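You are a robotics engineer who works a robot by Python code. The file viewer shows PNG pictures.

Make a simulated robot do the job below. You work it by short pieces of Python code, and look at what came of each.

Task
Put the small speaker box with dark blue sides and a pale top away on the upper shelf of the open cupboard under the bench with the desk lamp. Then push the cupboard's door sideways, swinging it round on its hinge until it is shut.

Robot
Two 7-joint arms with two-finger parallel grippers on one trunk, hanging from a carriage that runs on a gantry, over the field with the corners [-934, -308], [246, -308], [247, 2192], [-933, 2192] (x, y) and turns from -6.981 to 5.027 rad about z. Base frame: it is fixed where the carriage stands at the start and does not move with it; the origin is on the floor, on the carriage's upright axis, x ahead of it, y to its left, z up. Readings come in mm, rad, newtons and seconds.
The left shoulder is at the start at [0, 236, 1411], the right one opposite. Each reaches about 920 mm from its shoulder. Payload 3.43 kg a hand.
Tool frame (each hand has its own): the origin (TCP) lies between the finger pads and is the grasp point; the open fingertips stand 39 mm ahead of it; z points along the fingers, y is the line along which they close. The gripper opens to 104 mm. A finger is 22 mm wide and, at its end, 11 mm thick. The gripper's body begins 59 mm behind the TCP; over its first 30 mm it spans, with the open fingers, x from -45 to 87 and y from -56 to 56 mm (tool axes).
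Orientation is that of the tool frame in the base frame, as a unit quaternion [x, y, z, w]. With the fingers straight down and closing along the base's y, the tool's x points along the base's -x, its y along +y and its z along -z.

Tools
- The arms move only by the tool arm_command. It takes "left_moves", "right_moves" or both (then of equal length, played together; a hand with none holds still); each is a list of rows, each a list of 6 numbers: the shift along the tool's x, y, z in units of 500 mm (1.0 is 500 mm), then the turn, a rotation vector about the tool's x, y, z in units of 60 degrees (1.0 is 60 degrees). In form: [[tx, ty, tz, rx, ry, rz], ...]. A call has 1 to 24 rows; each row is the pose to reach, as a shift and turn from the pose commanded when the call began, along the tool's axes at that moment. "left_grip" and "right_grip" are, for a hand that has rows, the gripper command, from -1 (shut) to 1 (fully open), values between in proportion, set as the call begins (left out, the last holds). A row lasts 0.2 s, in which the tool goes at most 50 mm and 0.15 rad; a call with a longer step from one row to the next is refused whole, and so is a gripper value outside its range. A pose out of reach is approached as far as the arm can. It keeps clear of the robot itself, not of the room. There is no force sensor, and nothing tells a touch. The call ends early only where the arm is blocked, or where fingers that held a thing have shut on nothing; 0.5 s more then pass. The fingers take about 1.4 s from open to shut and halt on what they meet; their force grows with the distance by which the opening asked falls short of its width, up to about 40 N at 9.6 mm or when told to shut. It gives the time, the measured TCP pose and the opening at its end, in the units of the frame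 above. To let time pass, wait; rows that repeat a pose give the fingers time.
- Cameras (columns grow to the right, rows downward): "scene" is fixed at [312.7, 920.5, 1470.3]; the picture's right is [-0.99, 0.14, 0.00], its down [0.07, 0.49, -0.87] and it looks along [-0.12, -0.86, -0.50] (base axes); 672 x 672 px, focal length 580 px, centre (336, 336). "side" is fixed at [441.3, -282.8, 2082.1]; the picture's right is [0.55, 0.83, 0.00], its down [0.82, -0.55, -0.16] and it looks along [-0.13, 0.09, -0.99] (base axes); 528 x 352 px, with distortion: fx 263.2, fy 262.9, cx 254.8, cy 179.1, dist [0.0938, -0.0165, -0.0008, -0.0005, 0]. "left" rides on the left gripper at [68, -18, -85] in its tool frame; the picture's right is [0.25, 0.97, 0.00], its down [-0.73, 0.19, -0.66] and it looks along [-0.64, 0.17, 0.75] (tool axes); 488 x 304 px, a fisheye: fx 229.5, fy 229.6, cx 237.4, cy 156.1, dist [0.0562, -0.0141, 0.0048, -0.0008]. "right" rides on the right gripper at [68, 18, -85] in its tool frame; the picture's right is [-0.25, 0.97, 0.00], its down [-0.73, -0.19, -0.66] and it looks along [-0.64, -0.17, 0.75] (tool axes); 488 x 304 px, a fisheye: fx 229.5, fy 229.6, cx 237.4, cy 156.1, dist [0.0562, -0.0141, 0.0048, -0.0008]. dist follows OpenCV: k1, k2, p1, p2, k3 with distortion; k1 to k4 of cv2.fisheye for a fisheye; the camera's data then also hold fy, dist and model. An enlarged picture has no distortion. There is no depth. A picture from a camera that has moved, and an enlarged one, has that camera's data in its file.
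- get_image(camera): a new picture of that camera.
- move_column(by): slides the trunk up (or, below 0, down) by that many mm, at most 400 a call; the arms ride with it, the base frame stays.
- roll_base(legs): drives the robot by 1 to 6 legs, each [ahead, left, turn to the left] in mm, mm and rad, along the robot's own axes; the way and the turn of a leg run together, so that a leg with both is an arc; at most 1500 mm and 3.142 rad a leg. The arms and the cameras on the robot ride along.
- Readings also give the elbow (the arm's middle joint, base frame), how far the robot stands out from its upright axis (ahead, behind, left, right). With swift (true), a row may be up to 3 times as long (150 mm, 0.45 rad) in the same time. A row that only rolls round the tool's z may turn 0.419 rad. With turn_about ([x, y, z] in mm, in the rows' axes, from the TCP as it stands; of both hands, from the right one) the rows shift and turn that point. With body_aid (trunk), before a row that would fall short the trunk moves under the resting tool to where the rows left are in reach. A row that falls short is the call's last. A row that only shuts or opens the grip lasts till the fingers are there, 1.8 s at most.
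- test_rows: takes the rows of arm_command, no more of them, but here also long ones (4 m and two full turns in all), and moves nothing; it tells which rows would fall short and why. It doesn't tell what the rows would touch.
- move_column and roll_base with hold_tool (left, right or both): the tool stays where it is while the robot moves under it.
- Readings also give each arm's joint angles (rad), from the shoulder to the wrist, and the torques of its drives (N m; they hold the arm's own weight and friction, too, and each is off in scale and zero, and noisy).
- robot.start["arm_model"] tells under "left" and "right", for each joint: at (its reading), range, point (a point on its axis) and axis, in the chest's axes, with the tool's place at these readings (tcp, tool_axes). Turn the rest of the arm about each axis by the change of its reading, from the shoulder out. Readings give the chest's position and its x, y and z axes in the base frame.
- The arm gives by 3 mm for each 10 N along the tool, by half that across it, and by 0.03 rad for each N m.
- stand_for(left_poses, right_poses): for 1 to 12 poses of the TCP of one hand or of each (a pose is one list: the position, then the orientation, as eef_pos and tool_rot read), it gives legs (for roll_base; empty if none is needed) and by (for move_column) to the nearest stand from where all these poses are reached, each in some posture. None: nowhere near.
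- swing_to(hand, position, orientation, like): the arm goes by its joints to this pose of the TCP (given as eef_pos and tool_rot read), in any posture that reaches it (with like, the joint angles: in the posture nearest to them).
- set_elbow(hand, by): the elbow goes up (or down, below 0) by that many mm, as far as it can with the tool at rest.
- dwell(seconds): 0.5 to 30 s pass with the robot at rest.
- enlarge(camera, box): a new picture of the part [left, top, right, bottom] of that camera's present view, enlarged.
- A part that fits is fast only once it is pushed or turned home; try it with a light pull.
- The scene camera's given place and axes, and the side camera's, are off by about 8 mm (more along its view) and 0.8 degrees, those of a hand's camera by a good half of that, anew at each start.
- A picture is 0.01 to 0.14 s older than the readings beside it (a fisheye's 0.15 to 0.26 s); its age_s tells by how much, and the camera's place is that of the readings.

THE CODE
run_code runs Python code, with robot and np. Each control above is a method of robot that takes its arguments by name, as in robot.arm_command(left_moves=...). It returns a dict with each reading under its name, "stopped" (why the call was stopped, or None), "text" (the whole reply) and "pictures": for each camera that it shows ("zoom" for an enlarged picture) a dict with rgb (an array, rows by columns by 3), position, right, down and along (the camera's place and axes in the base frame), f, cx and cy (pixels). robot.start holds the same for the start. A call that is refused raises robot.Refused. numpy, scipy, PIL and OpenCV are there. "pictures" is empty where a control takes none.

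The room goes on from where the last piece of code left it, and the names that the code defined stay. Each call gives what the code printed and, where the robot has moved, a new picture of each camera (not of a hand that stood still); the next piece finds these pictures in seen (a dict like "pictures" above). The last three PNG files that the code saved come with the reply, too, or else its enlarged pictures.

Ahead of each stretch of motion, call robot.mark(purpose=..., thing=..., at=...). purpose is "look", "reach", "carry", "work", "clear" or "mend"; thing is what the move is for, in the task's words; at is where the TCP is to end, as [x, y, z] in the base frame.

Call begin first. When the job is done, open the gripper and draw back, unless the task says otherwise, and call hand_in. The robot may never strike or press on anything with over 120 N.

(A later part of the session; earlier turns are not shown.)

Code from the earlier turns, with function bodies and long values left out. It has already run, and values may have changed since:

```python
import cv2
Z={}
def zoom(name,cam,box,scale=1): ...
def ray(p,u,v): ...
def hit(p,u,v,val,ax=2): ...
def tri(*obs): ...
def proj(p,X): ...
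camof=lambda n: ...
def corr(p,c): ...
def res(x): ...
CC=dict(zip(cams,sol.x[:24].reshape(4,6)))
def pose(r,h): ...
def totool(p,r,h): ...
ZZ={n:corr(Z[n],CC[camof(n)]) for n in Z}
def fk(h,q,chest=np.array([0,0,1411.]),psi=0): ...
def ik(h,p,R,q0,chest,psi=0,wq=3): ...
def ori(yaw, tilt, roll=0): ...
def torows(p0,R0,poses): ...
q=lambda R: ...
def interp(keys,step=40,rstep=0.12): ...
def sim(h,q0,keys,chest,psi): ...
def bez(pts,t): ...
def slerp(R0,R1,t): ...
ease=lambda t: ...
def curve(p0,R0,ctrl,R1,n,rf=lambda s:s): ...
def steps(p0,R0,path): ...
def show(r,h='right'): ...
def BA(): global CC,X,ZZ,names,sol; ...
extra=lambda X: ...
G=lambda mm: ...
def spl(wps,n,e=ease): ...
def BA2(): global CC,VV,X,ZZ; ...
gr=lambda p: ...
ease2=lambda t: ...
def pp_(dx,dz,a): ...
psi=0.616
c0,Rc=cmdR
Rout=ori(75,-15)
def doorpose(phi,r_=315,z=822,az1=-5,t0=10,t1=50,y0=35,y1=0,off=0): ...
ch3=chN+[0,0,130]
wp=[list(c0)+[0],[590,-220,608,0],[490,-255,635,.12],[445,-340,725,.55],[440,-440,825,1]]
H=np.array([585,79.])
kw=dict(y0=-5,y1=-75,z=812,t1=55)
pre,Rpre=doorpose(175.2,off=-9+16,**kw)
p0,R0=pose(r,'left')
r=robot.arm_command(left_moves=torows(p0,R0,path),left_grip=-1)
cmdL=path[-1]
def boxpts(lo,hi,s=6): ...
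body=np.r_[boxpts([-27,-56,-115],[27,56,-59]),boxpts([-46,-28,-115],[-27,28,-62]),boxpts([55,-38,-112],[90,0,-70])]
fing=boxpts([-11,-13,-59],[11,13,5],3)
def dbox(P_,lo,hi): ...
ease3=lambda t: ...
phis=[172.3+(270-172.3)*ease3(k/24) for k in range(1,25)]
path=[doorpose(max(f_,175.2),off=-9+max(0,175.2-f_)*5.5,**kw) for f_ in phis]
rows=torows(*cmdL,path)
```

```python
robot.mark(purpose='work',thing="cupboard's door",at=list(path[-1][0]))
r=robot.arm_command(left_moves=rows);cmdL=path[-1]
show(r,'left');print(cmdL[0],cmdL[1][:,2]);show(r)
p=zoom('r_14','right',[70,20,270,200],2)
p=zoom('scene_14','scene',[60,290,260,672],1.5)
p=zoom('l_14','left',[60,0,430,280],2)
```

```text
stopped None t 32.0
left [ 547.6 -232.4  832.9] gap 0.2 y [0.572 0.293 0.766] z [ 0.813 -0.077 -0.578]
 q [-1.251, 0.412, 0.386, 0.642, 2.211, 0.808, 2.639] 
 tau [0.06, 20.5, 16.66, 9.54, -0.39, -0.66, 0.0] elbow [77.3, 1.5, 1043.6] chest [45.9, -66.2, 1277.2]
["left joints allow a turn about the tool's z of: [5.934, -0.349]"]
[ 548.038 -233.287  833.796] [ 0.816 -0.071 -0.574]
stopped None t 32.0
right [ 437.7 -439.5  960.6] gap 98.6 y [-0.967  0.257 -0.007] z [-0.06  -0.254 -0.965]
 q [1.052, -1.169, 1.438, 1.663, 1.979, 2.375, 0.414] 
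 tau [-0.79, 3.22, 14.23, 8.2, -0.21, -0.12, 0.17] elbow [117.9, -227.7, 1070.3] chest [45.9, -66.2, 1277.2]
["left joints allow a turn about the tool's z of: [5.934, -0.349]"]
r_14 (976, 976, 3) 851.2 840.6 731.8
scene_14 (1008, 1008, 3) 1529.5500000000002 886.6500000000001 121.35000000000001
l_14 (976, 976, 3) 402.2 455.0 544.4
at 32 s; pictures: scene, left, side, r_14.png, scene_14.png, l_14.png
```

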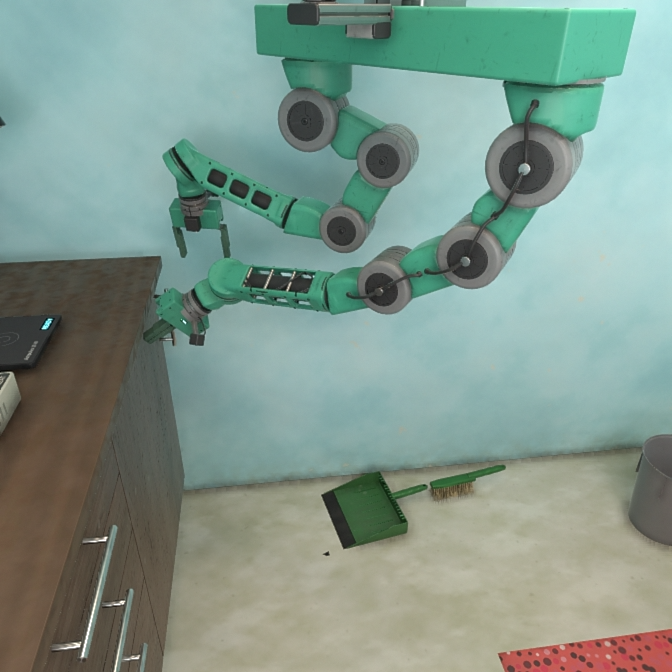

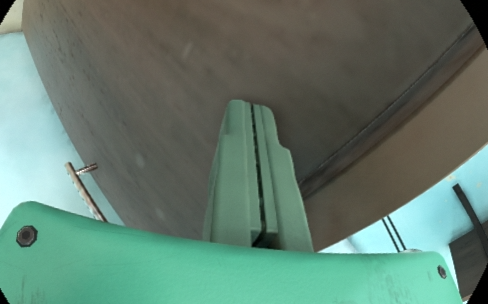

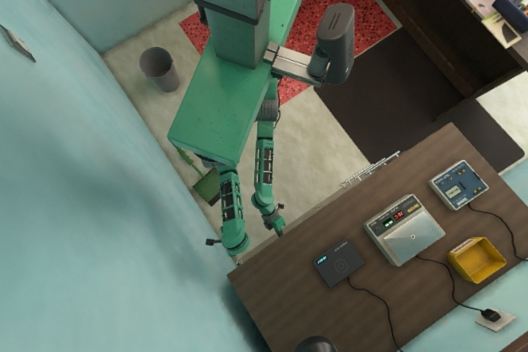

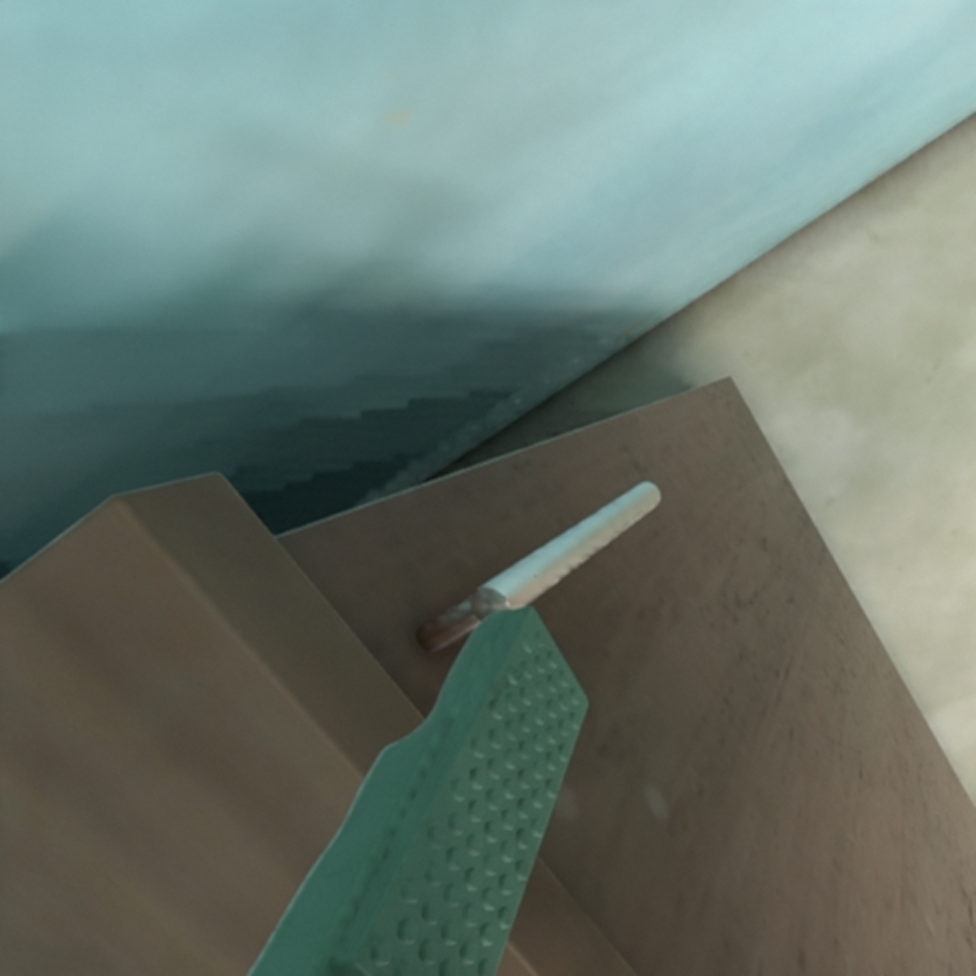

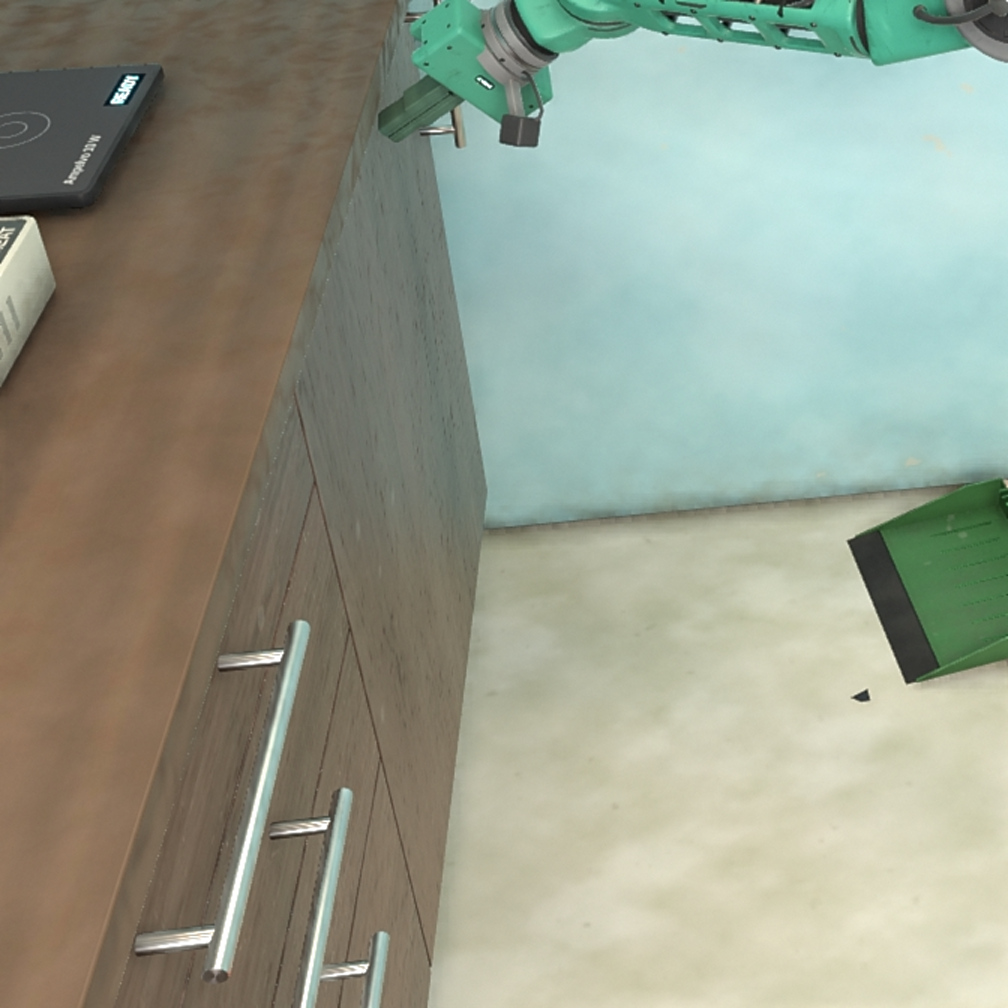

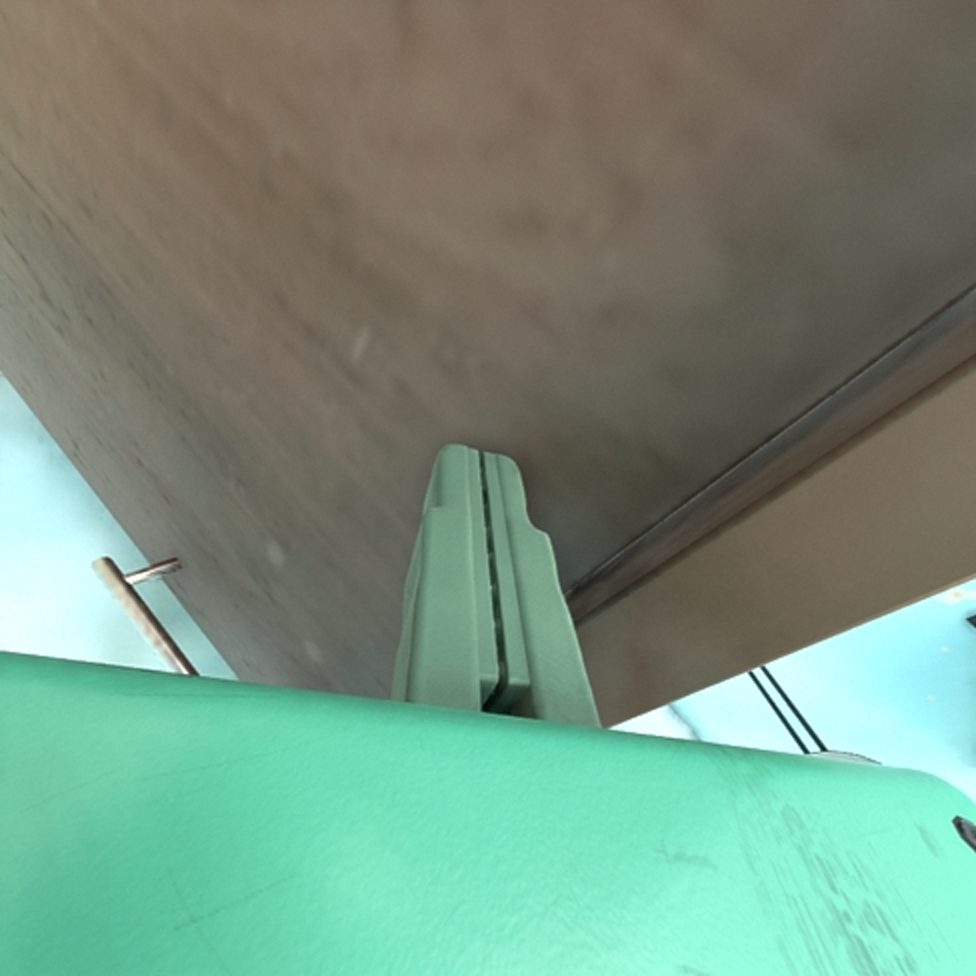

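```python
s14=corr(Z['scene_14'],CC['scene']);q14=corr(Z['r_14'],CC['right'])
print('corner',tri((s14,487,487),(q14,731,376)))
print('scene bottom edge',[hit(s14,a,b,149).round(1) for a,b in[(487,487),(461,720),(432,967),(428,1005)]])
print('right bottom edge',[hit(q14,a,b,149).round(1) for a,b in[(731,376),(975,811)]])
print('free edge',[hit(q14,a,b,-516,1).round(1) for a,b in[(731,376),(275,536)]],[hit(s14,a,b,-516,1).round(1) for a,b in[(487,487),(432,150)]])
print('carcass edge before',[hit(ZZ['scene_ch'],a,b,-517,1).round(1) for a,b in[(840,445),(927,958)]])
p=zoom('scene_15','scene',[120,460,220,672],1.5)
p=zoom('r_15','right',[180,40,340,260],2)
p=zoom('l_15','left',[300,0,488,200],2)
```

```text
corner (array([ 582.2, -515.4,  157.9]), [0.3, 0.3])
scene bottom edge [array([ 584.3, -525.3,  149. ]), array([ 583. , -183.3,  149. ]), array([583.2,  78.2, 149. ]), array([582.8, 112. , 149. ])]
right bottom edge [array([ 583.7, -515.8,  149. ]), array([587. ,  50.6, 149. ])]
free edge [array([ 584.9, -516. ,  142.7]), array([ 575.4, -516. ,  844.1])] [array([ 582.6, -516. ,  157.5]), array([ 582.8, -516. ,  632.6])]
carcass edge before [array([ 602.7, -517. ,  750.3]), array([ 602.8, -517. ,  447.8])]
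scene_15 (1008, 1008, 3) 2756.1000000000004 1293.3000000000002 -589.6500000000001
r_15 (976, 976, 3) 892.2 380.8 519.0
l_15 (976, 976, 3) 398.6 120.8 854.4
at 32 s; pictures: scene_15.png, r_15.png, l_15.png
```

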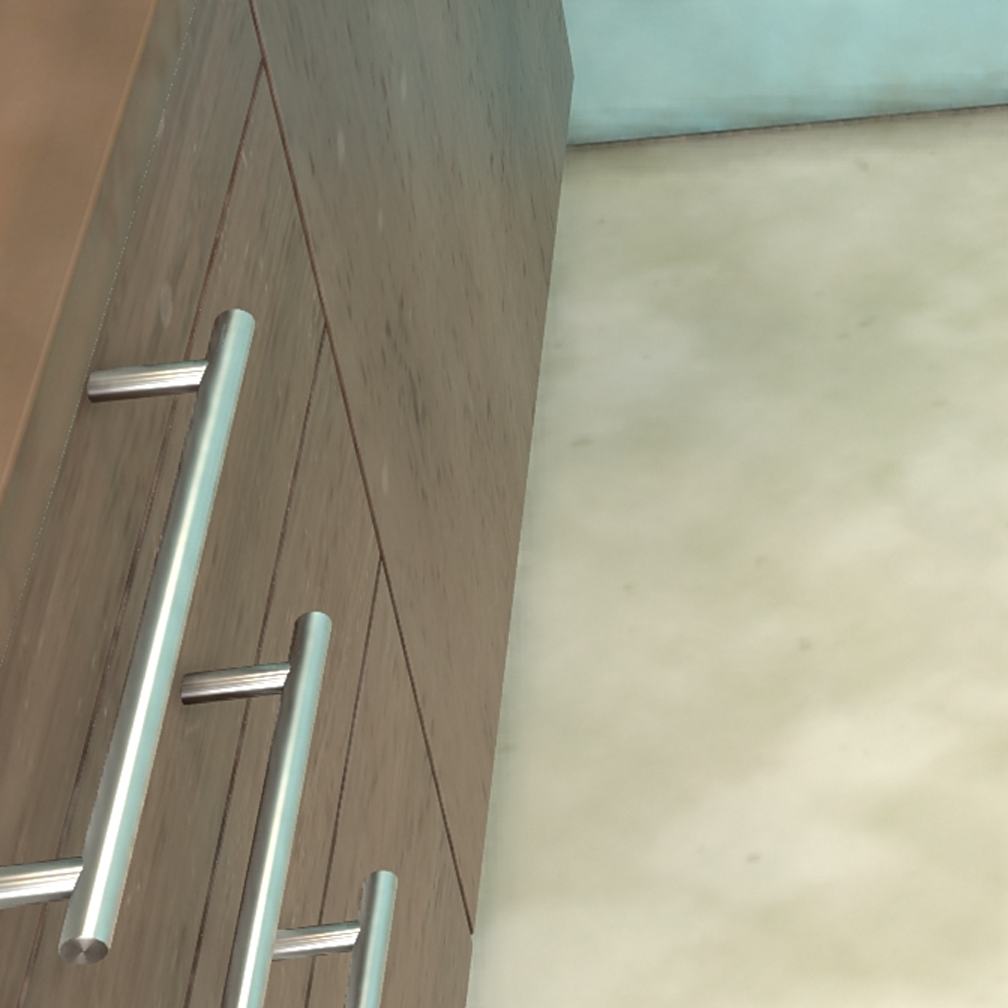

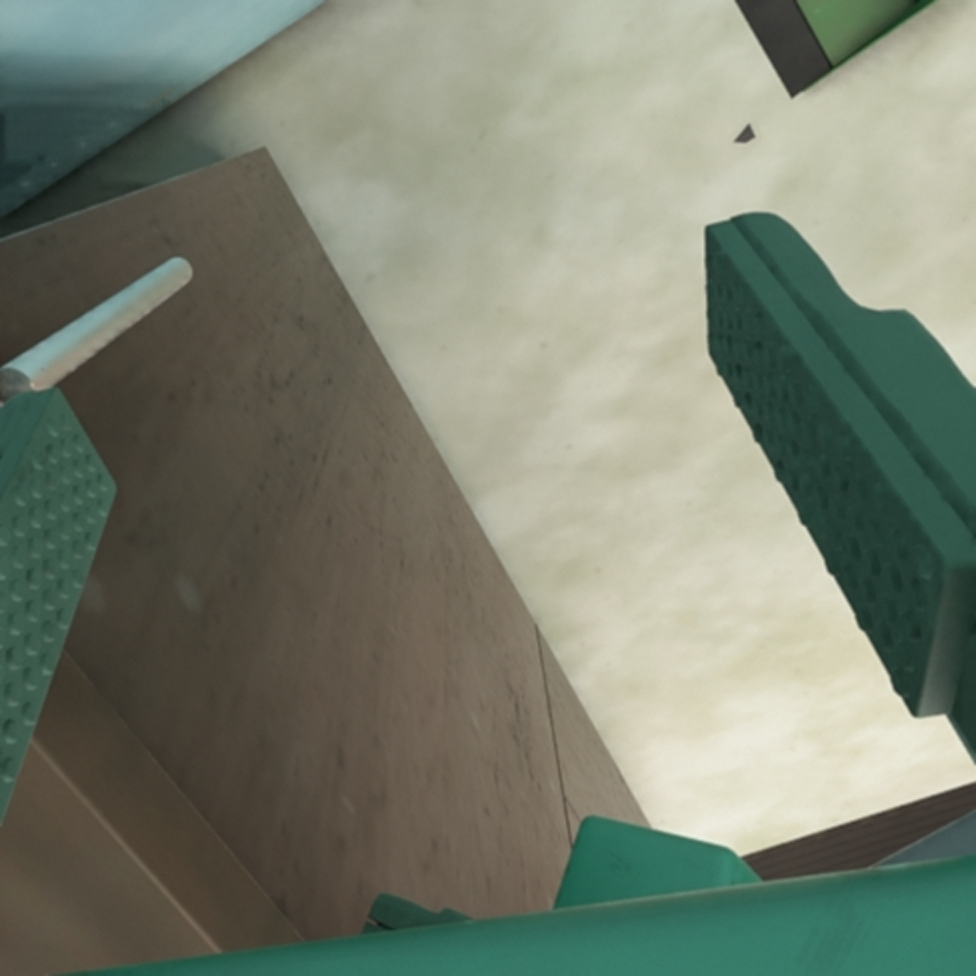

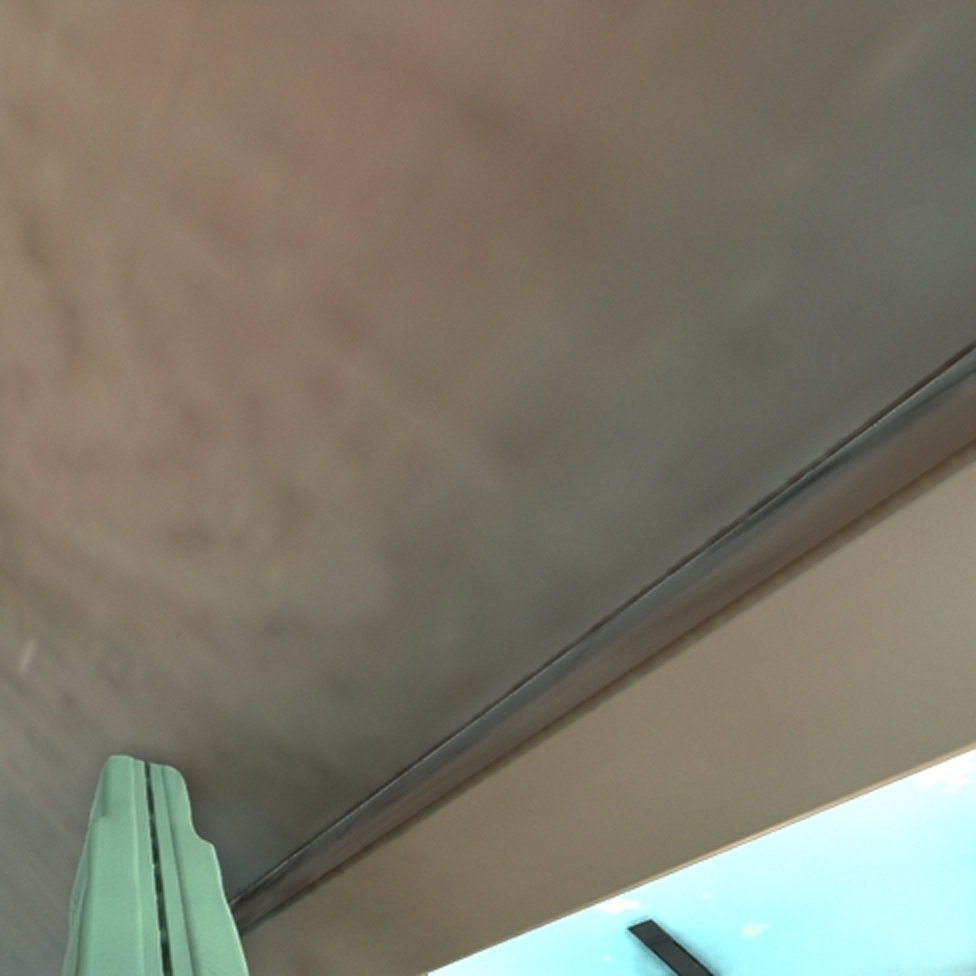

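```python
def edgefit(img,rows_,guess):
    g=cv2.GaussianBlur(cv2.cvtColor(img,cv2.COLOR_RGB2GRAY).astype(float),(0,0),1);pts=[]
    for v in rows_:
        c=int(guess(v));d=np.maximum(np.gradient(g[v,c-10:c+11]),0)**2;pts.append((v,c-10+(d*np.arange(21)).sum()/d.sum()))
    return np.polyfit(*np.array(pts).T,1)
gs=lambda v:265+(v-147)*(650-265)/(826-147)
q15=corr(Z['r_15'],CC['right']);ang=[]
for a,b in((170,610),(640,810)):
    f_=edgefit(Z['r_15']['rgb'],range(a,b),gs);d=hit(q15,np.polyval(f_,b),b,155)-hit(q15,np.polyval(f_,a),a,155);ang.append(np.degrees(np.arctan2(d[0],d[1])))
print('door vs drawers, deg',ang,ang[0]-ang[1])
if abs(ang[0]-ang[1])<0.4:
    c0,Rc=cmdL
    path=curve(c0,Rc,[c0+[-90,15,0],c0+[-130,70,50]],Rc,7)
    robot.mark(purpose='clear',thing="cupboard's door",at=list(path[-1][0]))
    r=robot.arm_command(left_moves=torows(c0,Rc,path),left_grip=1);cmdL=path[-1]
    show(r,'left')
    p=zoom('scene_16','scene',[120,460,220,672],1.5)
    g2=lambda v:573+(v-75)*(472-573)/(935-75)
    print([edgefit(Z[n]['rgb'],range(170,920),g2) for n in('scene_15','scene_16')])
```

```text
door vs drawers, deg [np.float64(0.0407621702408545), np.float64(-0.12922433633292668)] 0.16998650657378117
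stopped None t 33.9
left [ 418.  -160.6  883.4] gap 104.0 y [0.569 0.294 0.768] z [ 0.815 -0.079 -0.574]
 q [-1.297, -0.321, 0.745, 1.278, 2.248, 1.084, 2.388] 
 tau [0.14, 11.57, 14.83, 9.3, -0.67, -0.75, 0.0] elbow [-51.4, 92.8, 995.9] chest [46.7, -67.0, 1280.8]
["left joints allow a turn about the tool's z of: [5.585, -0.524]"]
scene_16 (1008, 1008, 3) 2756.1000000000004 1293.3000000000002 -589.6500000000001
[array([ -0.118, 582.956]), array([ -0.118, 583.009])]
at 34 s; pictures: scene, left, side, scene_16.png
```

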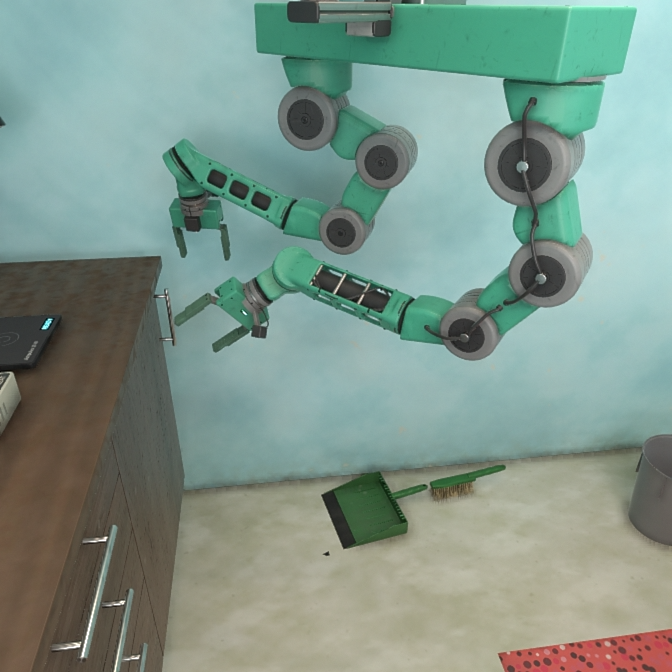

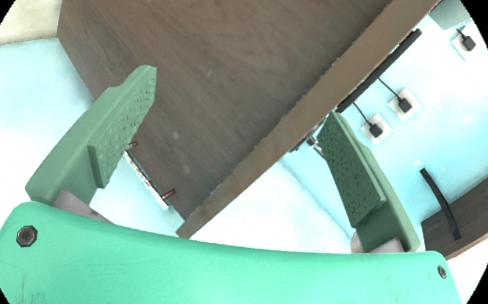

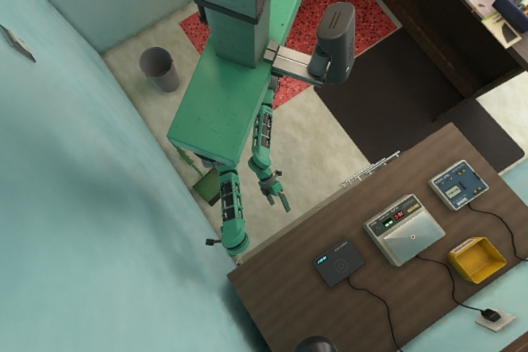

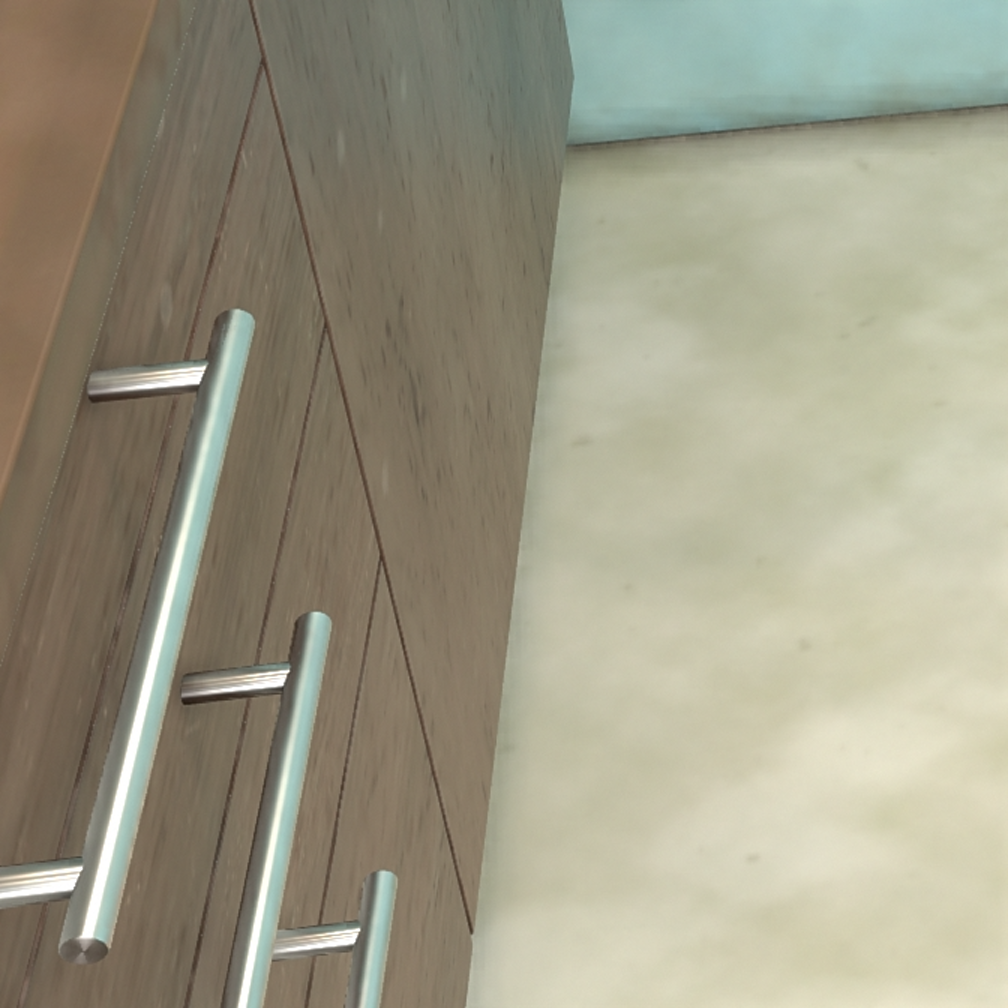

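Request:
hand_in()

```text
Handed in.
```

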